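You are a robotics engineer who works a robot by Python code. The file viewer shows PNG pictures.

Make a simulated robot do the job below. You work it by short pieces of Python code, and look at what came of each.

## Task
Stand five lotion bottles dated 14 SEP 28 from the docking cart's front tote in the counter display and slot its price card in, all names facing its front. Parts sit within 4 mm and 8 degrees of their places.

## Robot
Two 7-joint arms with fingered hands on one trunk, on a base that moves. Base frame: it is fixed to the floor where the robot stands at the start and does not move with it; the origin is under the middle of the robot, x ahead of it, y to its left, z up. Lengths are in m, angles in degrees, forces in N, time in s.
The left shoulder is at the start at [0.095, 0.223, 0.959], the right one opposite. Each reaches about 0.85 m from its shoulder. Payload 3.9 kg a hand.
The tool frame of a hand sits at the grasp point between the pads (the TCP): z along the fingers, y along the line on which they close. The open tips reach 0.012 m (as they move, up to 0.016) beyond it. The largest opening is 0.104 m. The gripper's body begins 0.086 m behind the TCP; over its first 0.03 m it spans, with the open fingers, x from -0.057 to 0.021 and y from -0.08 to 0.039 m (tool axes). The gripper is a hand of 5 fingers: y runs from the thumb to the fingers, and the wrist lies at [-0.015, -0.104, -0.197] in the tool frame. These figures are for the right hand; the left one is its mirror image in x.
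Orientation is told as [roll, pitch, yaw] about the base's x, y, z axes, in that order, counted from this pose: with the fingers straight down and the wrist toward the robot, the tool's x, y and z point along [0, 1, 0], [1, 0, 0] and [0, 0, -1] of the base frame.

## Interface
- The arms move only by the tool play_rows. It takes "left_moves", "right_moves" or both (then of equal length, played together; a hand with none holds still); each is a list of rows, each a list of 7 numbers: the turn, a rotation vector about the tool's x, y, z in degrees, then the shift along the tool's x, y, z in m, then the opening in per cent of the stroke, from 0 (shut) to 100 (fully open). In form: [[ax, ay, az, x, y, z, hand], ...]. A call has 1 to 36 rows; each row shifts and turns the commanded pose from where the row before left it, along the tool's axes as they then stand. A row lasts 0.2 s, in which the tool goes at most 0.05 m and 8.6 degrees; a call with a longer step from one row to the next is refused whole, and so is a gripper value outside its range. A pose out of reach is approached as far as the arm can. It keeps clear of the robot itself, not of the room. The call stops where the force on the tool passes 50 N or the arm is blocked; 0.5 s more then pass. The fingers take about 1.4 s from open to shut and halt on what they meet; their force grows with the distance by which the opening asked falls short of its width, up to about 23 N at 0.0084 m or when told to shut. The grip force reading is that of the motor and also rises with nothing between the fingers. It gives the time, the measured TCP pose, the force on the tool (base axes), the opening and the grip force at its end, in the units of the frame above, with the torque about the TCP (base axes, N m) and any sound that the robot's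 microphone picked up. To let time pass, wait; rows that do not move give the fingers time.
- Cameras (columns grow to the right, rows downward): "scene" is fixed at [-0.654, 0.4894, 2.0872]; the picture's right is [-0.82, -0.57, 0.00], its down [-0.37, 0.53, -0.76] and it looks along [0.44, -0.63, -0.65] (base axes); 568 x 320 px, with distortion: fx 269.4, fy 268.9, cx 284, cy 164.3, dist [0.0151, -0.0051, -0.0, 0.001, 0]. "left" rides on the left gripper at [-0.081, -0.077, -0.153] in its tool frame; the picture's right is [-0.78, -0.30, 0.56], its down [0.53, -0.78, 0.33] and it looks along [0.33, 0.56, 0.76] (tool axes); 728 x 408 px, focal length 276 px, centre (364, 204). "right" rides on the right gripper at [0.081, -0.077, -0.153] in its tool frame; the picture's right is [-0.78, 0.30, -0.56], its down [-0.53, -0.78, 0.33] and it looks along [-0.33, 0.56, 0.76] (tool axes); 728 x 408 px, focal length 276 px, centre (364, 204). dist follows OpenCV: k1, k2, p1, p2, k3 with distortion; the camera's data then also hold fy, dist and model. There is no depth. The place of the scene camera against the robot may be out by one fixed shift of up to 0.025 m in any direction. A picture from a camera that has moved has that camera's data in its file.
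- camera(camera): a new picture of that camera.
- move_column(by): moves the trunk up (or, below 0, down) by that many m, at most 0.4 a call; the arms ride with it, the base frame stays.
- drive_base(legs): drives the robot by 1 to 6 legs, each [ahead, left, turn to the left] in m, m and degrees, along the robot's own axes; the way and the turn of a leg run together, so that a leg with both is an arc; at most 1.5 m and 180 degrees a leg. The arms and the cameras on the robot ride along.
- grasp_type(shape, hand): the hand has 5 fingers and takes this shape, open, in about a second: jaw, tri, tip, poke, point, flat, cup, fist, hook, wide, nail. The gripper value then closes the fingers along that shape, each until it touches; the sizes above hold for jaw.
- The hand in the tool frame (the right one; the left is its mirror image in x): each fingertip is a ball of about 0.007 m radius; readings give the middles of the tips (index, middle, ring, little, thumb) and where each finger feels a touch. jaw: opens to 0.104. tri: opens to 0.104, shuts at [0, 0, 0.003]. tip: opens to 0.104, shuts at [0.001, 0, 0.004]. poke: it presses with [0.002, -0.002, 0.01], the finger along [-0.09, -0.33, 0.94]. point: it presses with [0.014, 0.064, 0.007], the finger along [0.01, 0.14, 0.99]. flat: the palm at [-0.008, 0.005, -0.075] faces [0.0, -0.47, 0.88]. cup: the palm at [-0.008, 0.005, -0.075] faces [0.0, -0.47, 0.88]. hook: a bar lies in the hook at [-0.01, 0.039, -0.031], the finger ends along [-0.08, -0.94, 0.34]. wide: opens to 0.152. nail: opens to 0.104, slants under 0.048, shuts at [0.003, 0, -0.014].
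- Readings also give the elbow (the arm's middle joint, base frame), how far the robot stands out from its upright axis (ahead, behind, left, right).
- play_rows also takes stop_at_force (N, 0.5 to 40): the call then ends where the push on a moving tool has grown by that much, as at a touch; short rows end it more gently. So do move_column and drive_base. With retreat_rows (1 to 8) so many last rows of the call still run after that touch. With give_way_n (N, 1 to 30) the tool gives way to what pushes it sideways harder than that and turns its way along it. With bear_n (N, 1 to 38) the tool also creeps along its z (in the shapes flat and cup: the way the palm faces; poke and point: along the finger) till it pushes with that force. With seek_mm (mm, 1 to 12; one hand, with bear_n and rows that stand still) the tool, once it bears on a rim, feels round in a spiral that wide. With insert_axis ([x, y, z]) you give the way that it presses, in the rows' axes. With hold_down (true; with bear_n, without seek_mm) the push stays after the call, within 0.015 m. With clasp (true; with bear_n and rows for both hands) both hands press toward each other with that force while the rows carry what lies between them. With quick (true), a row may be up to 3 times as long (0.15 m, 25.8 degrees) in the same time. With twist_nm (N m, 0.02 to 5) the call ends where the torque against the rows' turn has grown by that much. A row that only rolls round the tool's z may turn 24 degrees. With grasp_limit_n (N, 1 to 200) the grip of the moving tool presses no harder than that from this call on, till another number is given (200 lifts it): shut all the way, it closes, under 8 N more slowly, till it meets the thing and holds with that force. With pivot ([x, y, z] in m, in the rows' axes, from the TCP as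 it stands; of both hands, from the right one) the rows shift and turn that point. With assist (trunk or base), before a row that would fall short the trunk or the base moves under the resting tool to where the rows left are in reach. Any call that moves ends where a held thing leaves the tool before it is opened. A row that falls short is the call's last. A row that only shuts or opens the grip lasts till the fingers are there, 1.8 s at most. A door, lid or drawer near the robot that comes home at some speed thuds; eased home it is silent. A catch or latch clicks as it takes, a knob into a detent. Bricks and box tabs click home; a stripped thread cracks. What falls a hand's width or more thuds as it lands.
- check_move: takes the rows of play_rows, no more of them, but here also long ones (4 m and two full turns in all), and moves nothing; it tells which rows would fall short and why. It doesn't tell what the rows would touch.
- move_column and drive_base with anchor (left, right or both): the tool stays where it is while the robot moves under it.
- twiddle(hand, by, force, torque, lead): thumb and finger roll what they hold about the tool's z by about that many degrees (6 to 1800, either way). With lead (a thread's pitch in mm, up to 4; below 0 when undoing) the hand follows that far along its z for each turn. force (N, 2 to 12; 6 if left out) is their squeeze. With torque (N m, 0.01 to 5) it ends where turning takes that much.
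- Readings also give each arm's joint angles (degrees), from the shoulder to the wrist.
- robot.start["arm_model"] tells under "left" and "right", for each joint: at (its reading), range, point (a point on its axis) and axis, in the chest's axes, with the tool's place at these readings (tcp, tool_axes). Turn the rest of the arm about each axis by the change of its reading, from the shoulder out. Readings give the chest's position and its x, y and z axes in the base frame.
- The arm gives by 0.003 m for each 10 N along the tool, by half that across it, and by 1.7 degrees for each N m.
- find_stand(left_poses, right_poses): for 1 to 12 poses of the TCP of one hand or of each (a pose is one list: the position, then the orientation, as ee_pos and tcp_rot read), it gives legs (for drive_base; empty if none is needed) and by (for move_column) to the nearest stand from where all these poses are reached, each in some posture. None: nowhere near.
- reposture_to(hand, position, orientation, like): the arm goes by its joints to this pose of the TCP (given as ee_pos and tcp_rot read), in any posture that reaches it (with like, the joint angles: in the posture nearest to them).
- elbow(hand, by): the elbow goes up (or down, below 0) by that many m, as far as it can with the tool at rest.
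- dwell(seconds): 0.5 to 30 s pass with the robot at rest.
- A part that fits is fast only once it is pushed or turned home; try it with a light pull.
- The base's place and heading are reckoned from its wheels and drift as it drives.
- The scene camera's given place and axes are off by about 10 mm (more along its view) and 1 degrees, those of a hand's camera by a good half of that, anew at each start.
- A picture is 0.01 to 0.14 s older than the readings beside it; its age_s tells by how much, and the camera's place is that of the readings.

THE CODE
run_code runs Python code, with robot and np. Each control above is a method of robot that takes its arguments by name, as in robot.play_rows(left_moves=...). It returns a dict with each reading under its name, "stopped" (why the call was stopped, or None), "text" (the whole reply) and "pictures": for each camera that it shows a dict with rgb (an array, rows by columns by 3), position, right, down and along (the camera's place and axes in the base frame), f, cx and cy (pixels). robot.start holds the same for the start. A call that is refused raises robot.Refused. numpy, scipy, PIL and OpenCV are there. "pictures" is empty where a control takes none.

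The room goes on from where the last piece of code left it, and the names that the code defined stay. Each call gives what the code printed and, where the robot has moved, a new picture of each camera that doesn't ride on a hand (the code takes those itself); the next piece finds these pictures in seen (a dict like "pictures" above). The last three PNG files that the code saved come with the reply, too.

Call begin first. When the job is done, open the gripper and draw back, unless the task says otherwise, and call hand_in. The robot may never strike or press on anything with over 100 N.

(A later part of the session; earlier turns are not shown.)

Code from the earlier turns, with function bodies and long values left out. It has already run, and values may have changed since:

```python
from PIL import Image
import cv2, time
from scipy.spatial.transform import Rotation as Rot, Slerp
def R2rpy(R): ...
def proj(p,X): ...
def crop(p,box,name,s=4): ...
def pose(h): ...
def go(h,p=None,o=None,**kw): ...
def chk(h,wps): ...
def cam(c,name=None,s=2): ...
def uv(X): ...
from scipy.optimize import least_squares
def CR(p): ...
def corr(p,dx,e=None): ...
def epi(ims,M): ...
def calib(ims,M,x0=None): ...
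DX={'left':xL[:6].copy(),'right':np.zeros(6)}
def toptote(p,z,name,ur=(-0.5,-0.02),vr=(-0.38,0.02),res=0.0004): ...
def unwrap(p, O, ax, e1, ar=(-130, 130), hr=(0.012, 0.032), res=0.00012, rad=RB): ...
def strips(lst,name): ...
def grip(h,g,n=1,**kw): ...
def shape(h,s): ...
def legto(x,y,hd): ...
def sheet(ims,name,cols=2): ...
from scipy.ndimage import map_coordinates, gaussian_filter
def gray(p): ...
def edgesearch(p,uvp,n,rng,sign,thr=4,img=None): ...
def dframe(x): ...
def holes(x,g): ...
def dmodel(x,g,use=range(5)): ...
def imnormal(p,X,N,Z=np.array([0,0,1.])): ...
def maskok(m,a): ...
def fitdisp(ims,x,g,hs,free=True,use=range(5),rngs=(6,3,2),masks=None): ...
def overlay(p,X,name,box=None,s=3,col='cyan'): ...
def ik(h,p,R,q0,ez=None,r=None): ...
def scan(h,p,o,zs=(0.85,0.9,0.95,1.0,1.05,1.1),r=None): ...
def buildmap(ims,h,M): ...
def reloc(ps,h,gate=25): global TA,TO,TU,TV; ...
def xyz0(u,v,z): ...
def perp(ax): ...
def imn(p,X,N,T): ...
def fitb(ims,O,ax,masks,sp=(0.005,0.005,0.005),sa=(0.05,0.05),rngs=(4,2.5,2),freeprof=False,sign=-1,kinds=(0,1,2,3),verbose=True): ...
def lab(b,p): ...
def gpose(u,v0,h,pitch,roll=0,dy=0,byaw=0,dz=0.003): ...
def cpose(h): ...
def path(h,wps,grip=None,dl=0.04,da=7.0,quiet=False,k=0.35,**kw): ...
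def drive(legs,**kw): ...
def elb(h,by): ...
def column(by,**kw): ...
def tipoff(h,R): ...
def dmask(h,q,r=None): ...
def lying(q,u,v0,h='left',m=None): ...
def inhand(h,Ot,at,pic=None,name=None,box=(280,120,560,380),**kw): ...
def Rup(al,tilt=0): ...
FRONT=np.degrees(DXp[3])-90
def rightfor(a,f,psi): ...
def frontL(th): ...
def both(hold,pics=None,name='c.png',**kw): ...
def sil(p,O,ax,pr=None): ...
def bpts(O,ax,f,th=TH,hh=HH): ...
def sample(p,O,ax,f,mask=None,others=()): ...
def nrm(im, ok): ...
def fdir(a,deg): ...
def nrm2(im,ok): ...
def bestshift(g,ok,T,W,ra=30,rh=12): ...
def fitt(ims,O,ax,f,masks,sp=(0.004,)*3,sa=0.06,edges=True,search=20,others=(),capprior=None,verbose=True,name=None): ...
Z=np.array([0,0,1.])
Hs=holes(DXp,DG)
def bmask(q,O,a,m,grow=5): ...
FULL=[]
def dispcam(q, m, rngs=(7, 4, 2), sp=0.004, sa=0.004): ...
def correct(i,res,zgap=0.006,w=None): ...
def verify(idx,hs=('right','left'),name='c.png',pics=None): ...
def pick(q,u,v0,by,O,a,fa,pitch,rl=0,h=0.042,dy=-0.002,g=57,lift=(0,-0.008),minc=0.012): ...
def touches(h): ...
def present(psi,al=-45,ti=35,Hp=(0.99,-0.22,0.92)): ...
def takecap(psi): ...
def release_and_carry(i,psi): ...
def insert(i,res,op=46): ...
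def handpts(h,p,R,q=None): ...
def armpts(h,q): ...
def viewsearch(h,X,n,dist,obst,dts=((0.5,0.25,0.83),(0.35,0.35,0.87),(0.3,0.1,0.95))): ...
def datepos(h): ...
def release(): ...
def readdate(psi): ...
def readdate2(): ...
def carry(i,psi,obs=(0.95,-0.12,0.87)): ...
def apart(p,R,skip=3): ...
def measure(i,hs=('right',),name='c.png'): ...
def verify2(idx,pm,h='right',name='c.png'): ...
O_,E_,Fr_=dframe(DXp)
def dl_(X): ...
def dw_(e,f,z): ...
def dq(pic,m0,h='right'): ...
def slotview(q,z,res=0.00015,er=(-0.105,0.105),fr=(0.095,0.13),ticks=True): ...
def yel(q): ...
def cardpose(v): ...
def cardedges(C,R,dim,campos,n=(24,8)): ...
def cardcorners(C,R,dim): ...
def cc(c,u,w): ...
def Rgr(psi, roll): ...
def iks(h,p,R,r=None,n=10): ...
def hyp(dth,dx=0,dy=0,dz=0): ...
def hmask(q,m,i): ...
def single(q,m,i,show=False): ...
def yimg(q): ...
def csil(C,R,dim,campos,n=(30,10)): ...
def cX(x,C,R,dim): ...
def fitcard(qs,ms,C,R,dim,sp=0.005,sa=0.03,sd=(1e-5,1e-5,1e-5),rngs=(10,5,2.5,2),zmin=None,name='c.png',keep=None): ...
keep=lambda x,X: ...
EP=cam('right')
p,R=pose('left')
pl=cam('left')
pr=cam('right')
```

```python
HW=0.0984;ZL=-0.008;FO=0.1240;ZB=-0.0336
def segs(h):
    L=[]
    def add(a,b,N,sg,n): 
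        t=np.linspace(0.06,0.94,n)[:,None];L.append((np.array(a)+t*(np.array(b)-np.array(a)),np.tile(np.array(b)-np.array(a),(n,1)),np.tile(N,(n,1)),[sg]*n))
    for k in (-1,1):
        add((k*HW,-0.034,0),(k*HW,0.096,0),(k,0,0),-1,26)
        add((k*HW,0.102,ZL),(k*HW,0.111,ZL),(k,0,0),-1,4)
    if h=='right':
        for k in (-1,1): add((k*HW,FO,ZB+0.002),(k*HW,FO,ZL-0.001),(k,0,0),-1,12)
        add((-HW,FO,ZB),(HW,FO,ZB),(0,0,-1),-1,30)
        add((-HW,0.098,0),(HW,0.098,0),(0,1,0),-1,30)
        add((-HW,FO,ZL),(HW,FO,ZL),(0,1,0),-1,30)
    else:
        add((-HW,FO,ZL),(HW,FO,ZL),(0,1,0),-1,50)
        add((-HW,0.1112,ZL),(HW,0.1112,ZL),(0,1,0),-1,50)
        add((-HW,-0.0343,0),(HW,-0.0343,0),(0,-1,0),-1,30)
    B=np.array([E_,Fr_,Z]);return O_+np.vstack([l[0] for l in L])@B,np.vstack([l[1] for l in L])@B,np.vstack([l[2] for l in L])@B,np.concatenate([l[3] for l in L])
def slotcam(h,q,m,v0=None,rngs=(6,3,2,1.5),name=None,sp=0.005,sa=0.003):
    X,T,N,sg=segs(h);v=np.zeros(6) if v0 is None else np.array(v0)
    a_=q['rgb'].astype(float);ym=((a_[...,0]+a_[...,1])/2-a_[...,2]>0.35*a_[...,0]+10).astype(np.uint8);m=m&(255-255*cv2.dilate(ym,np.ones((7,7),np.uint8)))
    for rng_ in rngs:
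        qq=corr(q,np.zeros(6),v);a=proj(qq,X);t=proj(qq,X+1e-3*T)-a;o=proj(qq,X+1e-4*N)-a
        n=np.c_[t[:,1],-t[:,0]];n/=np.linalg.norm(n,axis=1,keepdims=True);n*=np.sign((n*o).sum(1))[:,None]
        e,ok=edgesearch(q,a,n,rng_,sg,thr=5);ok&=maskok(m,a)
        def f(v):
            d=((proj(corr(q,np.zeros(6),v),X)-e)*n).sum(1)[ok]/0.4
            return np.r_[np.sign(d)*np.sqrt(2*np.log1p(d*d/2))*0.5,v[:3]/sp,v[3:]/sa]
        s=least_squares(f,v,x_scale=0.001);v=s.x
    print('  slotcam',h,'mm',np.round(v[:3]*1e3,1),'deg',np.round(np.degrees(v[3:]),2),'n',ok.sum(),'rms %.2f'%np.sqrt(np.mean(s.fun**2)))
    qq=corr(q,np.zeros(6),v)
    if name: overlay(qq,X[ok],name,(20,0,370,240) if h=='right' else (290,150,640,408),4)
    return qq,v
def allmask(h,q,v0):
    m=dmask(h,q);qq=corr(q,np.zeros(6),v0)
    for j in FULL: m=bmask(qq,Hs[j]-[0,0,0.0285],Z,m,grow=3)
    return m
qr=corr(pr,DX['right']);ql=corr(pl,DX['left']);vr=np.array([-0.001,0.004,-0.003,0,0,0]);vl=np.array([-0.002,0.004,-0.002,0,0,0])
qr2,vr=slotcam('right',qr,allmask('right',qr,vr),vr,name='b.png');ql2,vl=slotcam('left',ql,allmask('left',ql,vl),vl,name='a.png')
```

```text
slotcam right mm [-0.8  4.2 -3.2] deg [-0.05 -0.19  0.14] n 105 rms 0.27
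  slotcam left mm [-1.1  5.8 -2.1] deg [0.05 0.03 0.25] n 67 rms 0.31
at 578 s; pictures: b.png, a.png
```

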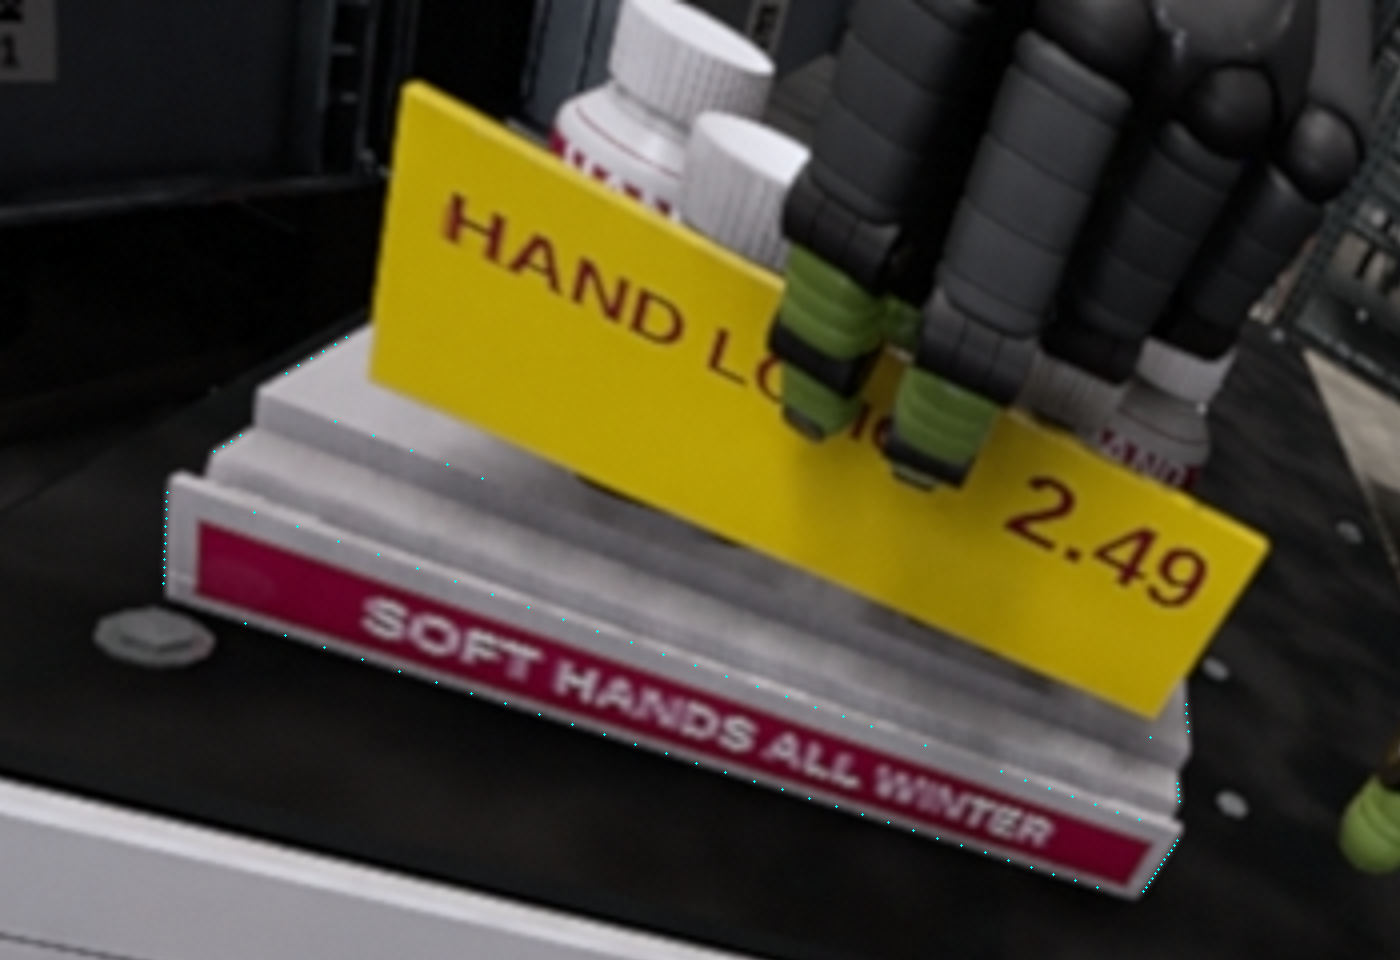

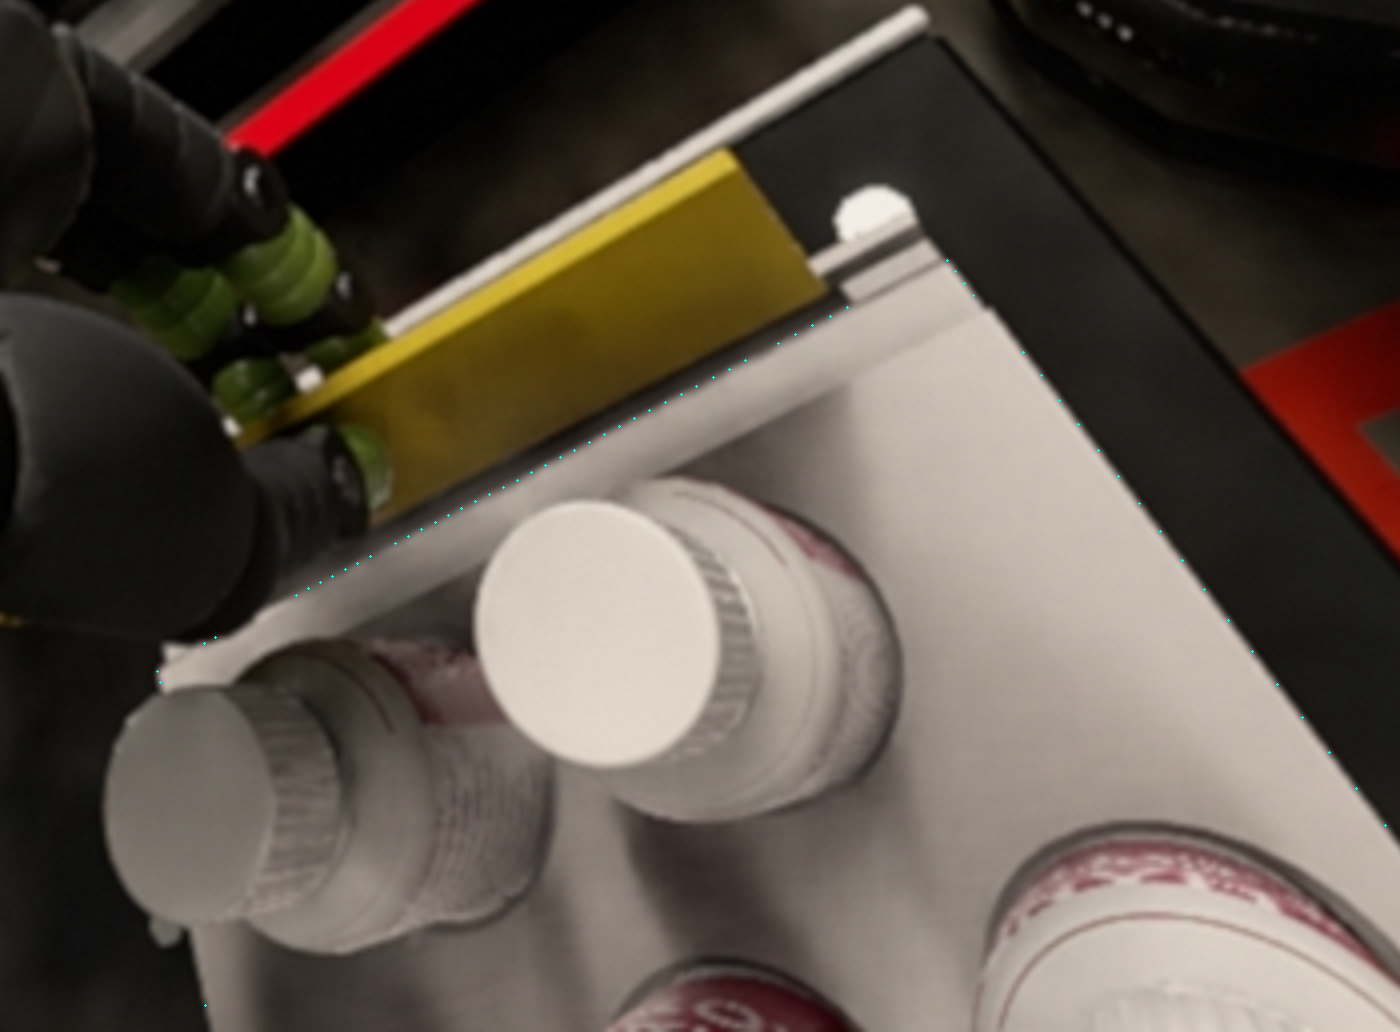

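```python
def yimg(q):
    a=q['rgb'].astype(float)/255;return gaussian_filter(np.clip(np.minimum(a[...,0],a[...,1])-a[...,2],0,1),0.4)
def lhandmask(q):
    # left fingers as seen by the right camera
    p,R=pose('left');m=np.full((408,728),255,np.uint8)
    X=np.array([[x,y,z] for x in (-0.021,0.024) for y in (0,0.03) for z in (0.012,-0.1)]);cv2.fillPoly(m,[cv2.convexHull(proj(q,X@R.T+p).astype(np.int32))],0)
    X=np.array([[x,y,z] for x in (0,0.05) for y in (0,0.045) for z in (-0.02,-0.1)]);cv2.fillPoly(m,[cv2.convexHull(proj(q,X@R.T+p).astype(np.int32))],0);return m
def report(C,R,d):
    out=[]
    for k in (-1,1): out.append(dl_(C+R@np.array([0,k*d[0]/2,-d[1]])))
    out=np.array(out);print('bottom corners (E,Fr,z)',out.tolist(),'mid',out.mean(0).round(1),'yaw %.2f'%(np.degrees(np.arctan2(R[1,0],R[0,0]))-FRONT),'lean to front %.2f'%np.degrees(R[:,2]@Fr_),'lean +E %.2f'%np.degrees(R[:,2]@E_))
    return out
CIN=(np.array([0.0006,0.0005,-0.0085]),np.array([[0,1,0],[1,0,0],[0,0,-1.]]))
def cardnow(pl,pr,sd=(1e-5,)*3,dim=None):
    global vr,vl
    qr=corr(pr,DX['right']);ql=corr(pl,DX['left'])
    qr2,vr=slotcam('right',qr,allmask('right',qr,vr)&lhandmask(qr),vr,rngs=(3,2,1.5));ql2,vl=slotcam('left',ql,allmask('left',ql,vl),vl,rngs=(3,2,1.5))
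    p,R=pose('left');Rc_=CR(ql2)@CR(ql).T;C=ql2['position']+Rc_@(p+R@CIN[0]-ql['position'])
    return fitcard([ql2,qr2],[dmask('left',ql),dmask('right',qr)&lhandmask(qr)],C,Rc_@R@CIN[1],dim,sd=sd,rngs=(7,4,2.5,2)),ql2,qr2
(C2,R2,d2),ql2,qr2=cardnow(pl,pr,sd=(0.003,0.003,0.001),dim=(0.1595,0.0545,0.0035))
report(C2,R2,d2)
```

```text
slotcam right mm [-0.8  4.2 -3.2] deg [-0.05 -0.19  0.14] n 105 rms 0.27
  slotcam left mm [-1.1  5.8 -2.1] deg [0.05 0.03 0.25] n 64 rms 0.31
  card dv mm [0.2 1.6 1.7] deg [-1.18  2.08 -1.51] dim [158.5  53.8   4. ] n [35, 61] rms 0.43 sd [0.2 0.4 0.3] [0.2 0.6 0.3]
bottom corners (E,Fr,z) [[-78.3, 108.7, 18.6], [80.1, 112.1, 15.4]] mid [  0.9 110.4  17. ] yaw -1.30 lean to front 2.33 lean +E 1.11
at 578 s; pictures: c.png
```

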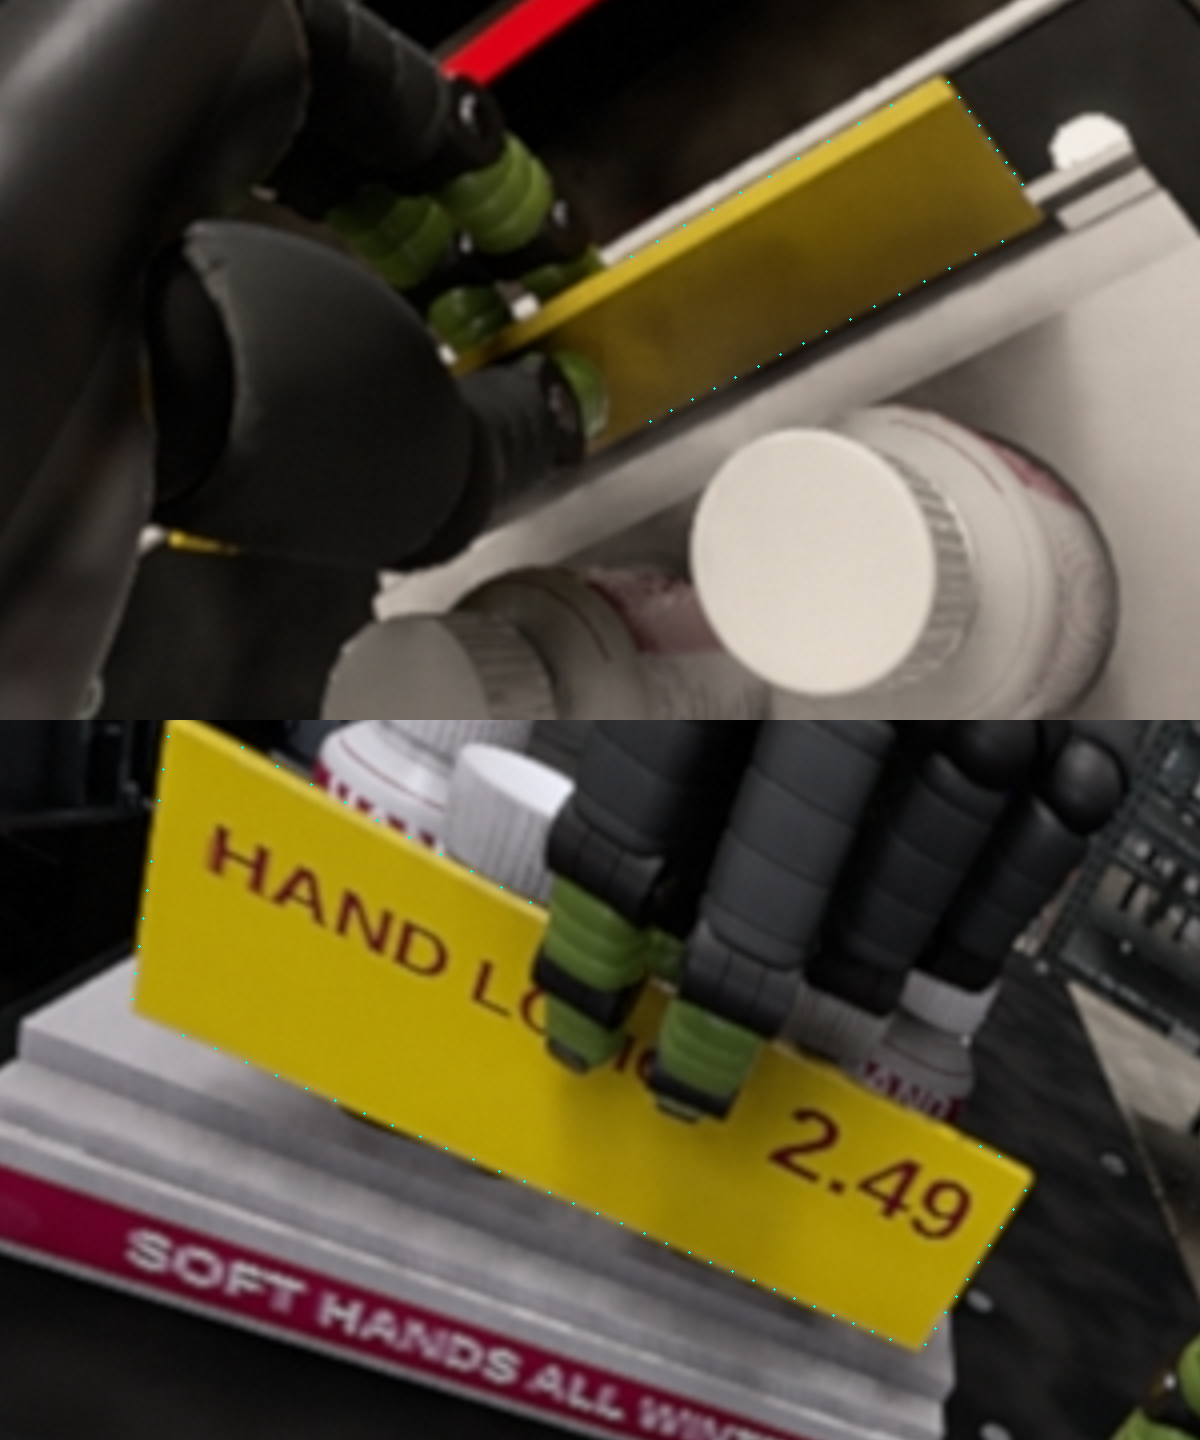

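```python
CD=(0.1583,0.0538,0.004)
Rgoal=np.array([Fr_,E_,Z]).T
def cardfix(C,R,zb,e=0.0,f=0.1158,gain=1.0):
    Bm=C-R[:,2]*CD[1];dR=Rot.from_rotvec(gain*Rot.from_matrix(Rgoal@R.T).as_rotvec()).as_matrix()
    pc,Rc_=cpose('left');pm,Rm=pose('left');arm=Rm@(-CIN[0])+R[:,2]*CD[1]
    return pc+(dw_(e,f,zb)-Bm)+(dR@arm-arm),dR@Rc_
pn,Rn=cardfix(C2,R2,0.010);print(pn,R2rpy(Rn))
go('left',pn,Rn,dl=0.003,da=1,quiet=True)
r=go('left',pn-[0,0,0.013],Rn,dl=0.003,stop_at_force=2.5)
pl=cam('left');pr=cam('right')
(C2,R2,d2),ql2,qr2=cardnow(pl,pr,dim=CD);report(C2,R2,d2)
crop(pl,(290,150,640,408),'a.png',4)
```

```text
[ 1.206  -0.3597  0.7704] [  1.0221  -2.3363 -95.444 ]
left t 580.4 pos [1.2053, -0.3586, 0.7585] rot [1.2, -2.1, -95.7] F [-1.5, -0.4, 0.6] T [-0.02, 0.01, 0.02] w 0.0004 gf 14.7 elb [0.9457, -0.1353, 0.9504] J [104.0, 39.8, -86.1, 72.4, 123.8, -76.9, -73.6]
   >> left_touch: [[-0.0097, 0.0004, 0.003], [0.0111, 0.0014, 0.004], -, -, [0.0016, -0.0034, 0.0041]]
  slotcam right mm [-0.6  4.2 -3.1] deg [-0.05 -0.17  0.17] n 85 rms 0.31
  slotcam left mm [-0.9  7.1 -2.3] deg [0.05 0.02 0.25] n 45 rms 0.41
  card dv mm [1.7 0.5 0.7] deg [-1.04  2.48 -1.33] dim [158.3  53.8   4. ] n [36, 58] rms 0.38 sd [0.2 0.3 0.2] [0.2 0.3 0.2]
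bottom corners (E,Fr,z) [[-78.3, 115.1, -2.3], [80.0, 115.2, -1.9]] mid [  0.9 115.2  -2.1] yaw -0.06 lean to front 0.45 lean +E -0.15
at 580 s; pictures: scene, c.png, a.png
```

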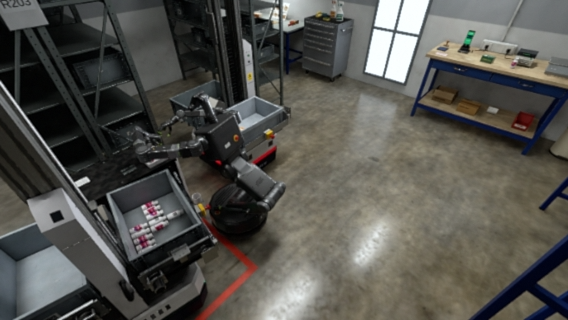

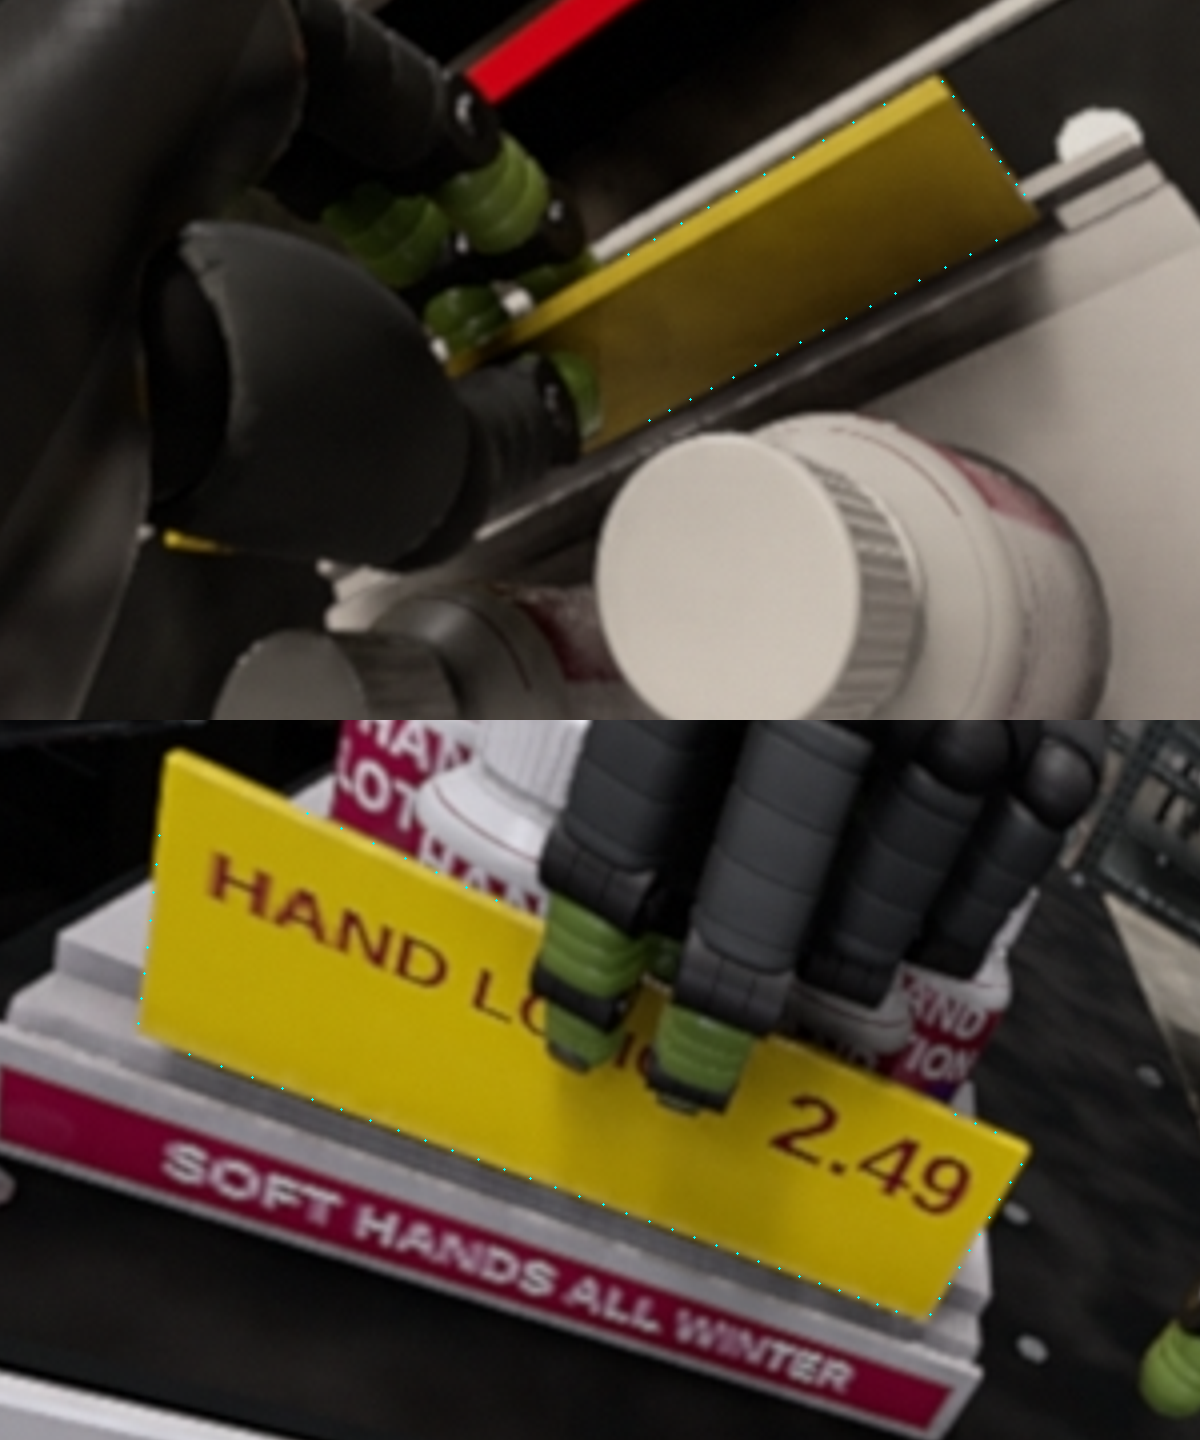

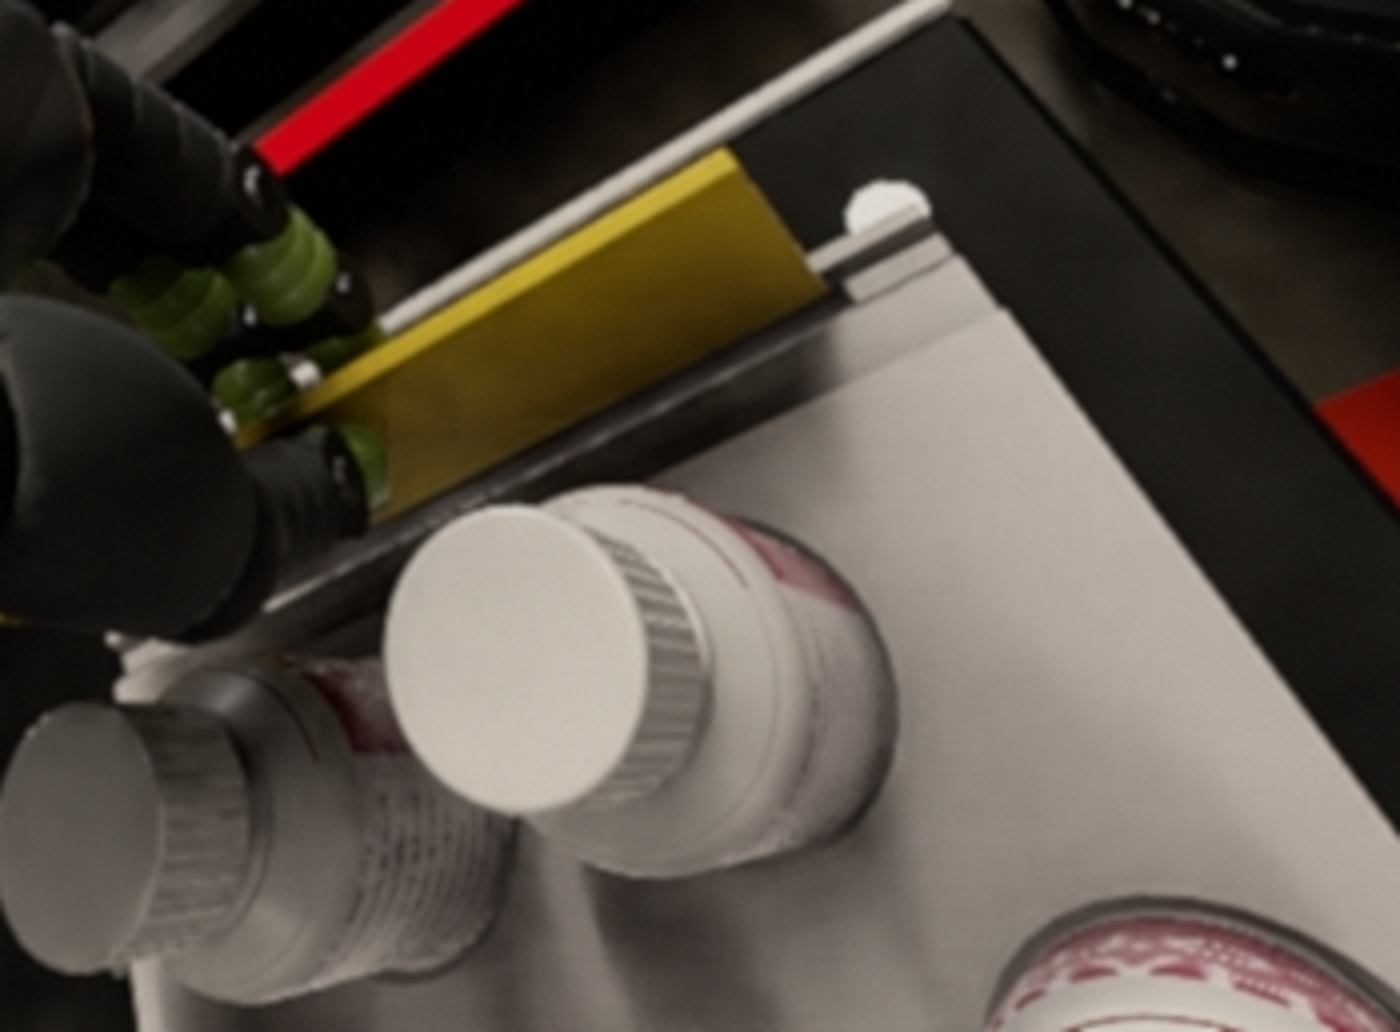

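```python
pn,Rn=cardfix(C2,R2,-0.0095,e=-0.0002,gain=0.5)
r=go('left',pn,Rn,dl=0.002,stop_at_force=2.5,k=0)
pl=cam('left');pr=cam('right')
(C2,R2,d2),ql2,qr2=cardnow(pl,pr,dim=CD);report(C2,R2,d2)
crop(pl,(440,170,560,260),'a.png',10)
```

```text
left t 581.8 pos [1.205, -0.3598, 0.7497] rot [1.0, -2.3, -95.4] F [0.2, 0.1, -0.8] T [0.0, 0.02, 0.02] w 0.0004 gf 15.0 elb [0.9443, -0.1305, 0.9472] J [103.0, 40.0, -86.0, 72.6, 123.6, -76.2, -73.8]
   >> left_touch: [[-0.0089, 0.0003, 0.0032], [0.0113, 0.0009, 0.0031], -, -, [0.0007, -0.0029, 0.0028]]
  slotcam right mm [-0.3  4.2 -3.2] deg [-0.04 -0.13  0.21] n 88 rms 0.30
  slotcam left mm [-1.2  5.5 -3.2] deg [ 0.05 -0.01  0.24] n 27 rms 0.55
  card dv mm [0.3 3.  4.1] deg [-1.09  1.37 -1.14] dim [158.3  53.8   4. ] n [35, 50] rms 0.41 sd [0.2 0.3 0.2] [0.2 0.3 0.3]
bottom corners (E,Fr,z) [[-80.2, 117.5, -8.3], [78.1, 116.4, -8.4]] mid [ -1.1 117.   -8.4] yaw 0.40 lean to front -0.87 lean +E 0.05
at 582 s; pictures: scene, c.png, a.png
```

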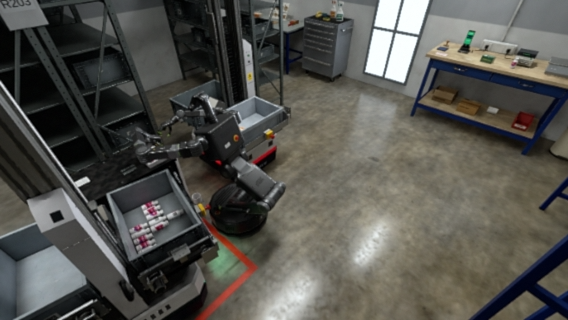

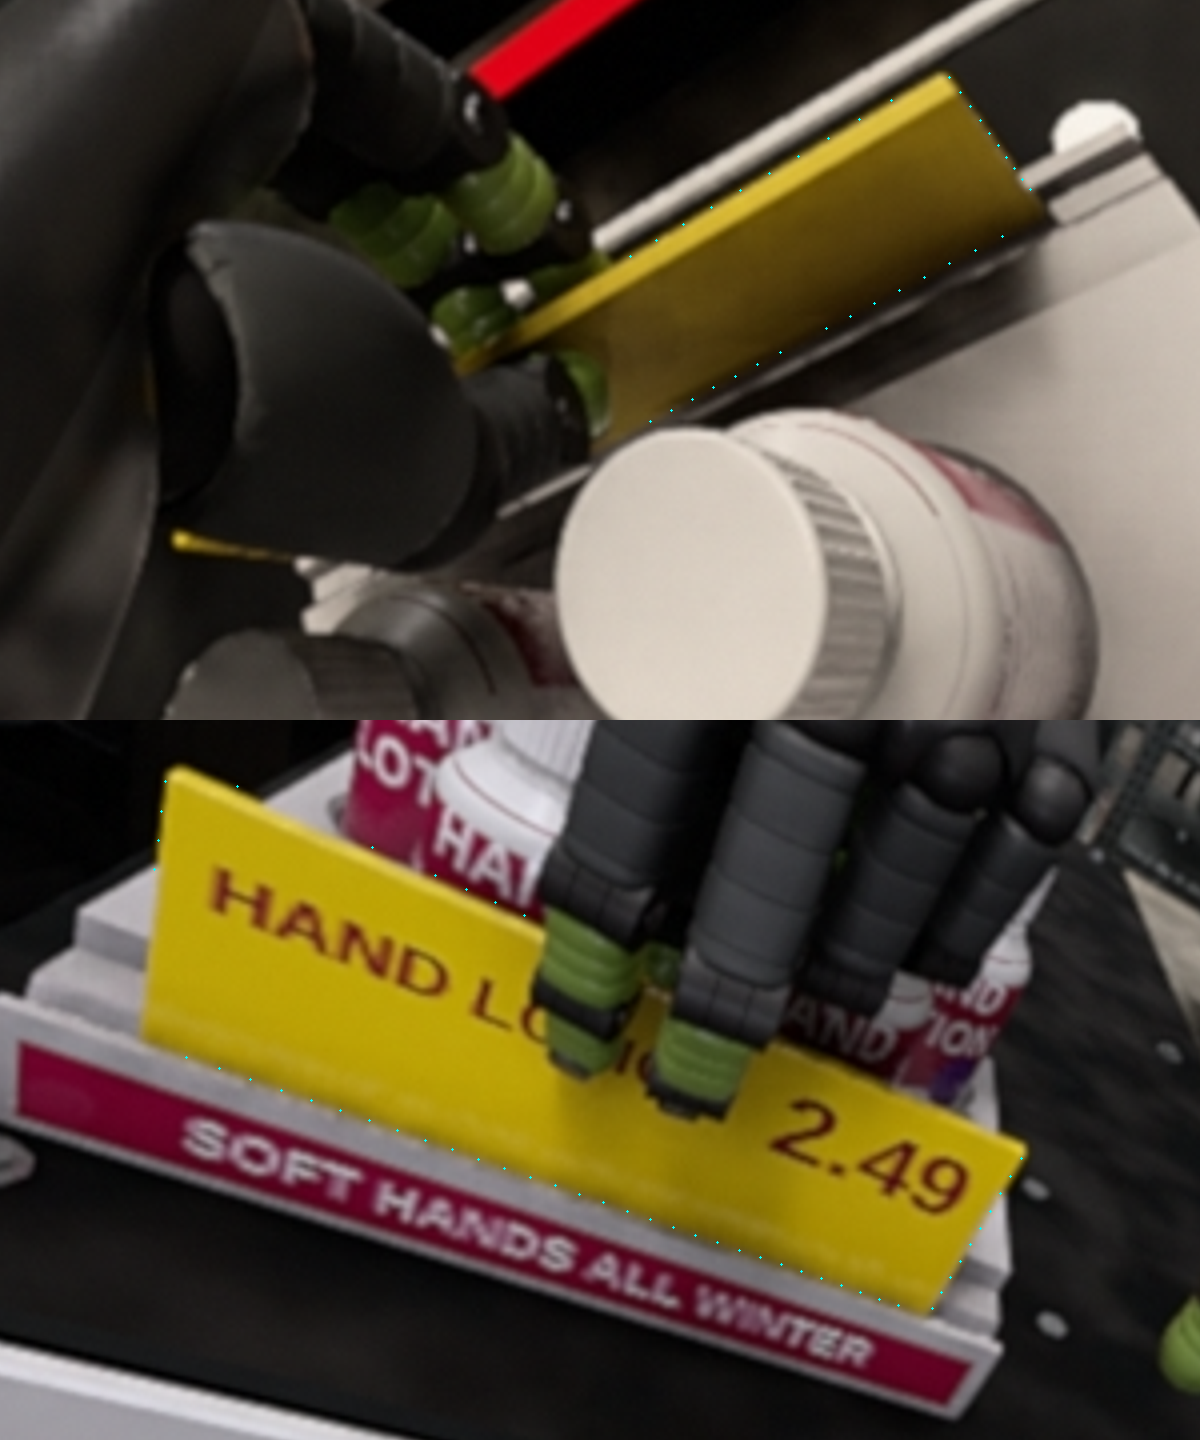

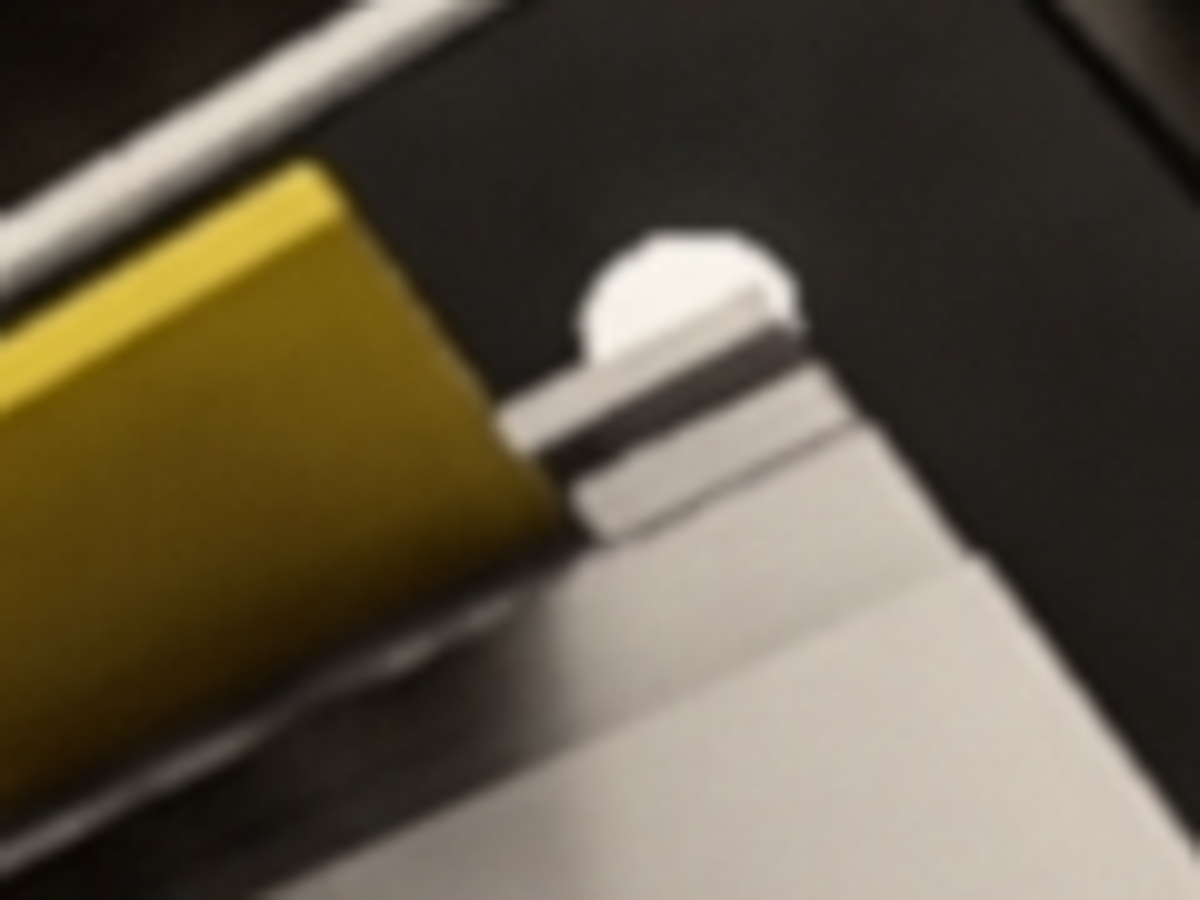

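```python
pc,Rc_=cpose('left');z0=pose('left')[0][2]
r=go('left',pc+[0,0,-0.010],Rc_,dl=0.0015,stop_at_force=3,k=0)
print('sank',z0-r['left_ee_pos'][2])
pl=cam('left');pr=cam('right')
crop(pl,(270,140,620,408),'a.png',4);crop(pr,(20,0,370,240),'b.png',4)
```

```text
left t 583.5 pos [1.2054, -0.3582, 0.7415] rot [1.0, -2.3, -95.4] F [-0.3, 0.7, -0.3] T [-0.05, 0.03, -0.03] w 0.0004 gf 14.6 elb [0.9463, -0.1318, 0.9456] J [102.5, 39.7, -87.2, 72.1, 124.0, -75.2, -74.9]
   >> left_touch: [[-0.0091, 0.001, 0.0032], [0.0113, 0.0007, 0.0037], -, -, [0.0011, -0.0036, 0.0024]]
sank 0.008199999999999985
at 584 s; pictures: scene, a.png, b.png
```

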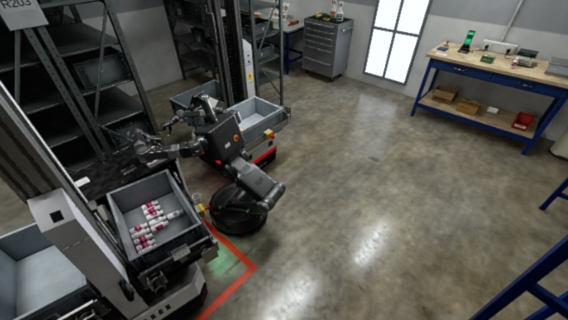

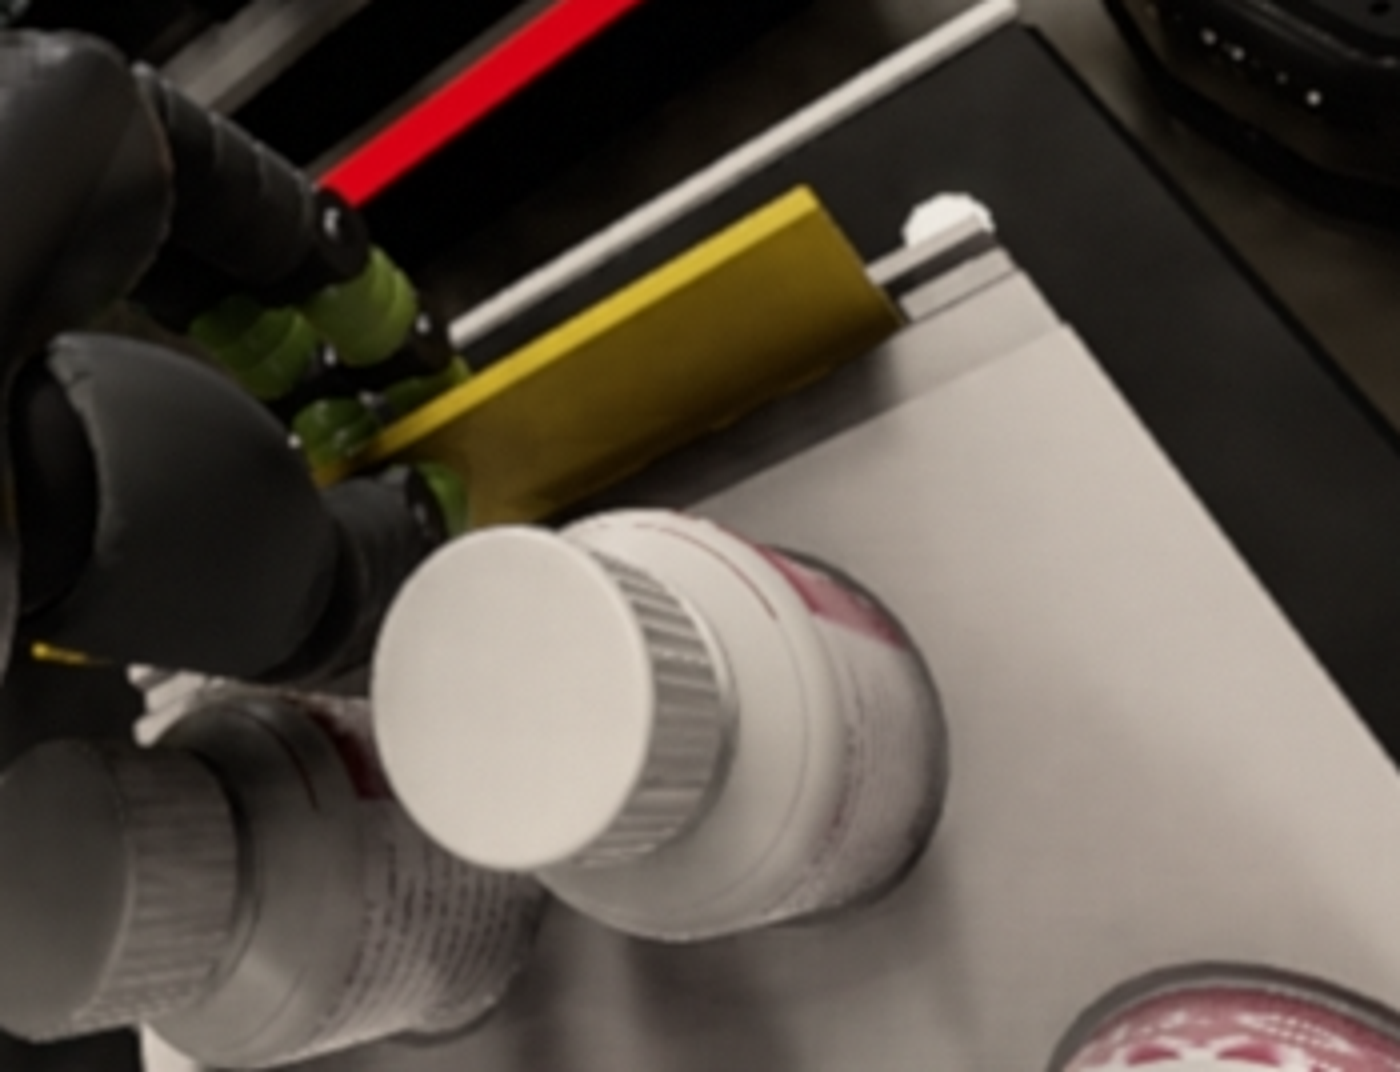

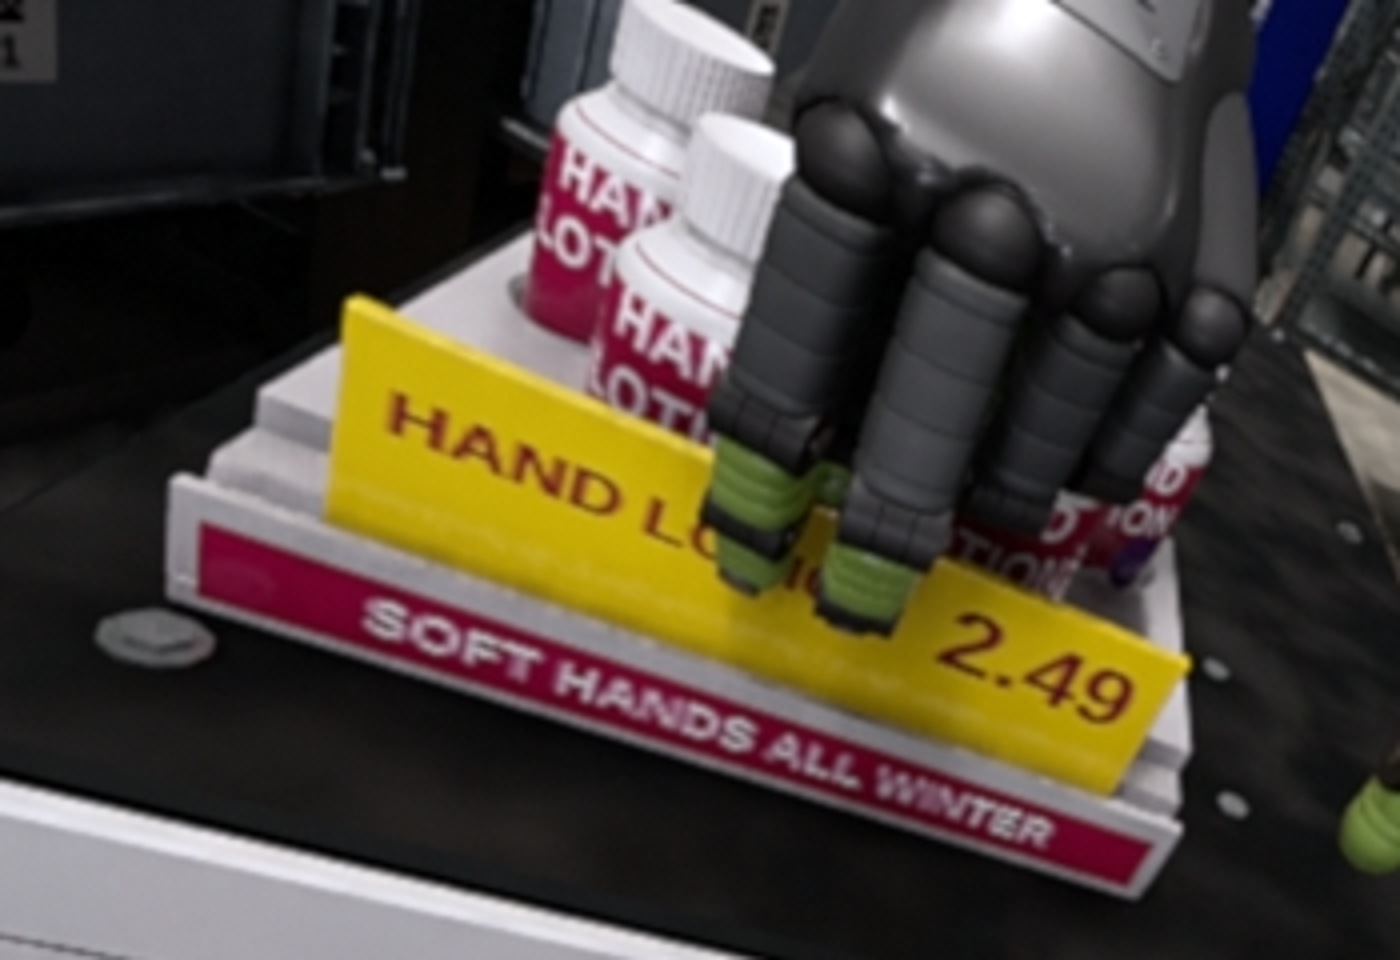

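```python
pc,Rc_=cpose('left')
r=go('left',pc+[0,0,-0.016],Rc_,dl=0.0012,stop_at_force=3,k=0)
print('sank',z0-r['left_ee_pos'][2]);print(r['text'][-600:])
pl=cam('left');pr=cam('right')
crop(pl,(230,140,580,408),'a.png',4);crop(pr,(20,0,370,240),'b.png',4)
```

```text
left t 586.3 pos [1.2059, -0.3595, 0.7319] rot [1.0, -2.3, -95.4] F [0.9, -0.1, 1.5] T [0.0, -0.02, -0.02] w 0.0004 gf 14.8 elb [0.9469, -0.1324, 0.9415] J [101.4, 39.6, -87.0, 71.9, 123.5, -74.6, -75.4]
   >> left_touch: [[-0.0087, 0.0014, 0.003], [0.0104, 0.0014, 0.0029], -, -, [0.0008, -0.0034, 0.0036]]
   >> stopped in row 11 (left hand): the force on the tool changed by as much as was asked; the commanded pose now lies on the row's line, as far along as the tool got
sank 0.017800000000000038
angles: [87.9, 24.1, -70.1, 72.5, 104.3, -38.3, -31.7]
right_elbow: [1.0494, -0.8824, 0.8725]
left joints allow a turn about the tool's z of: [100.0, -230.0]
trunk travel left (down, up): [-0.102, 0.289]
robot x, y, heading: [0.6316, -0.5831, 6.0]
stands out: [0.727, 0.445, 0.485, 0.417]
chest position: [0.6901, -0.578, 0.974]
chest axes: [[0.9503, 0.0996, -0.2951], [-0.1044, 0.9945, -0.0006], [0.2934, 0.0314, 0.9555]]
stops so far: 1
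stopped in row 11 (left hand): the force on the tool changed by as much as was asked; the commanded pose now lies on the row's line, as far along as the tool got
at 586 s; pictures: scene, a.png, b.png
```

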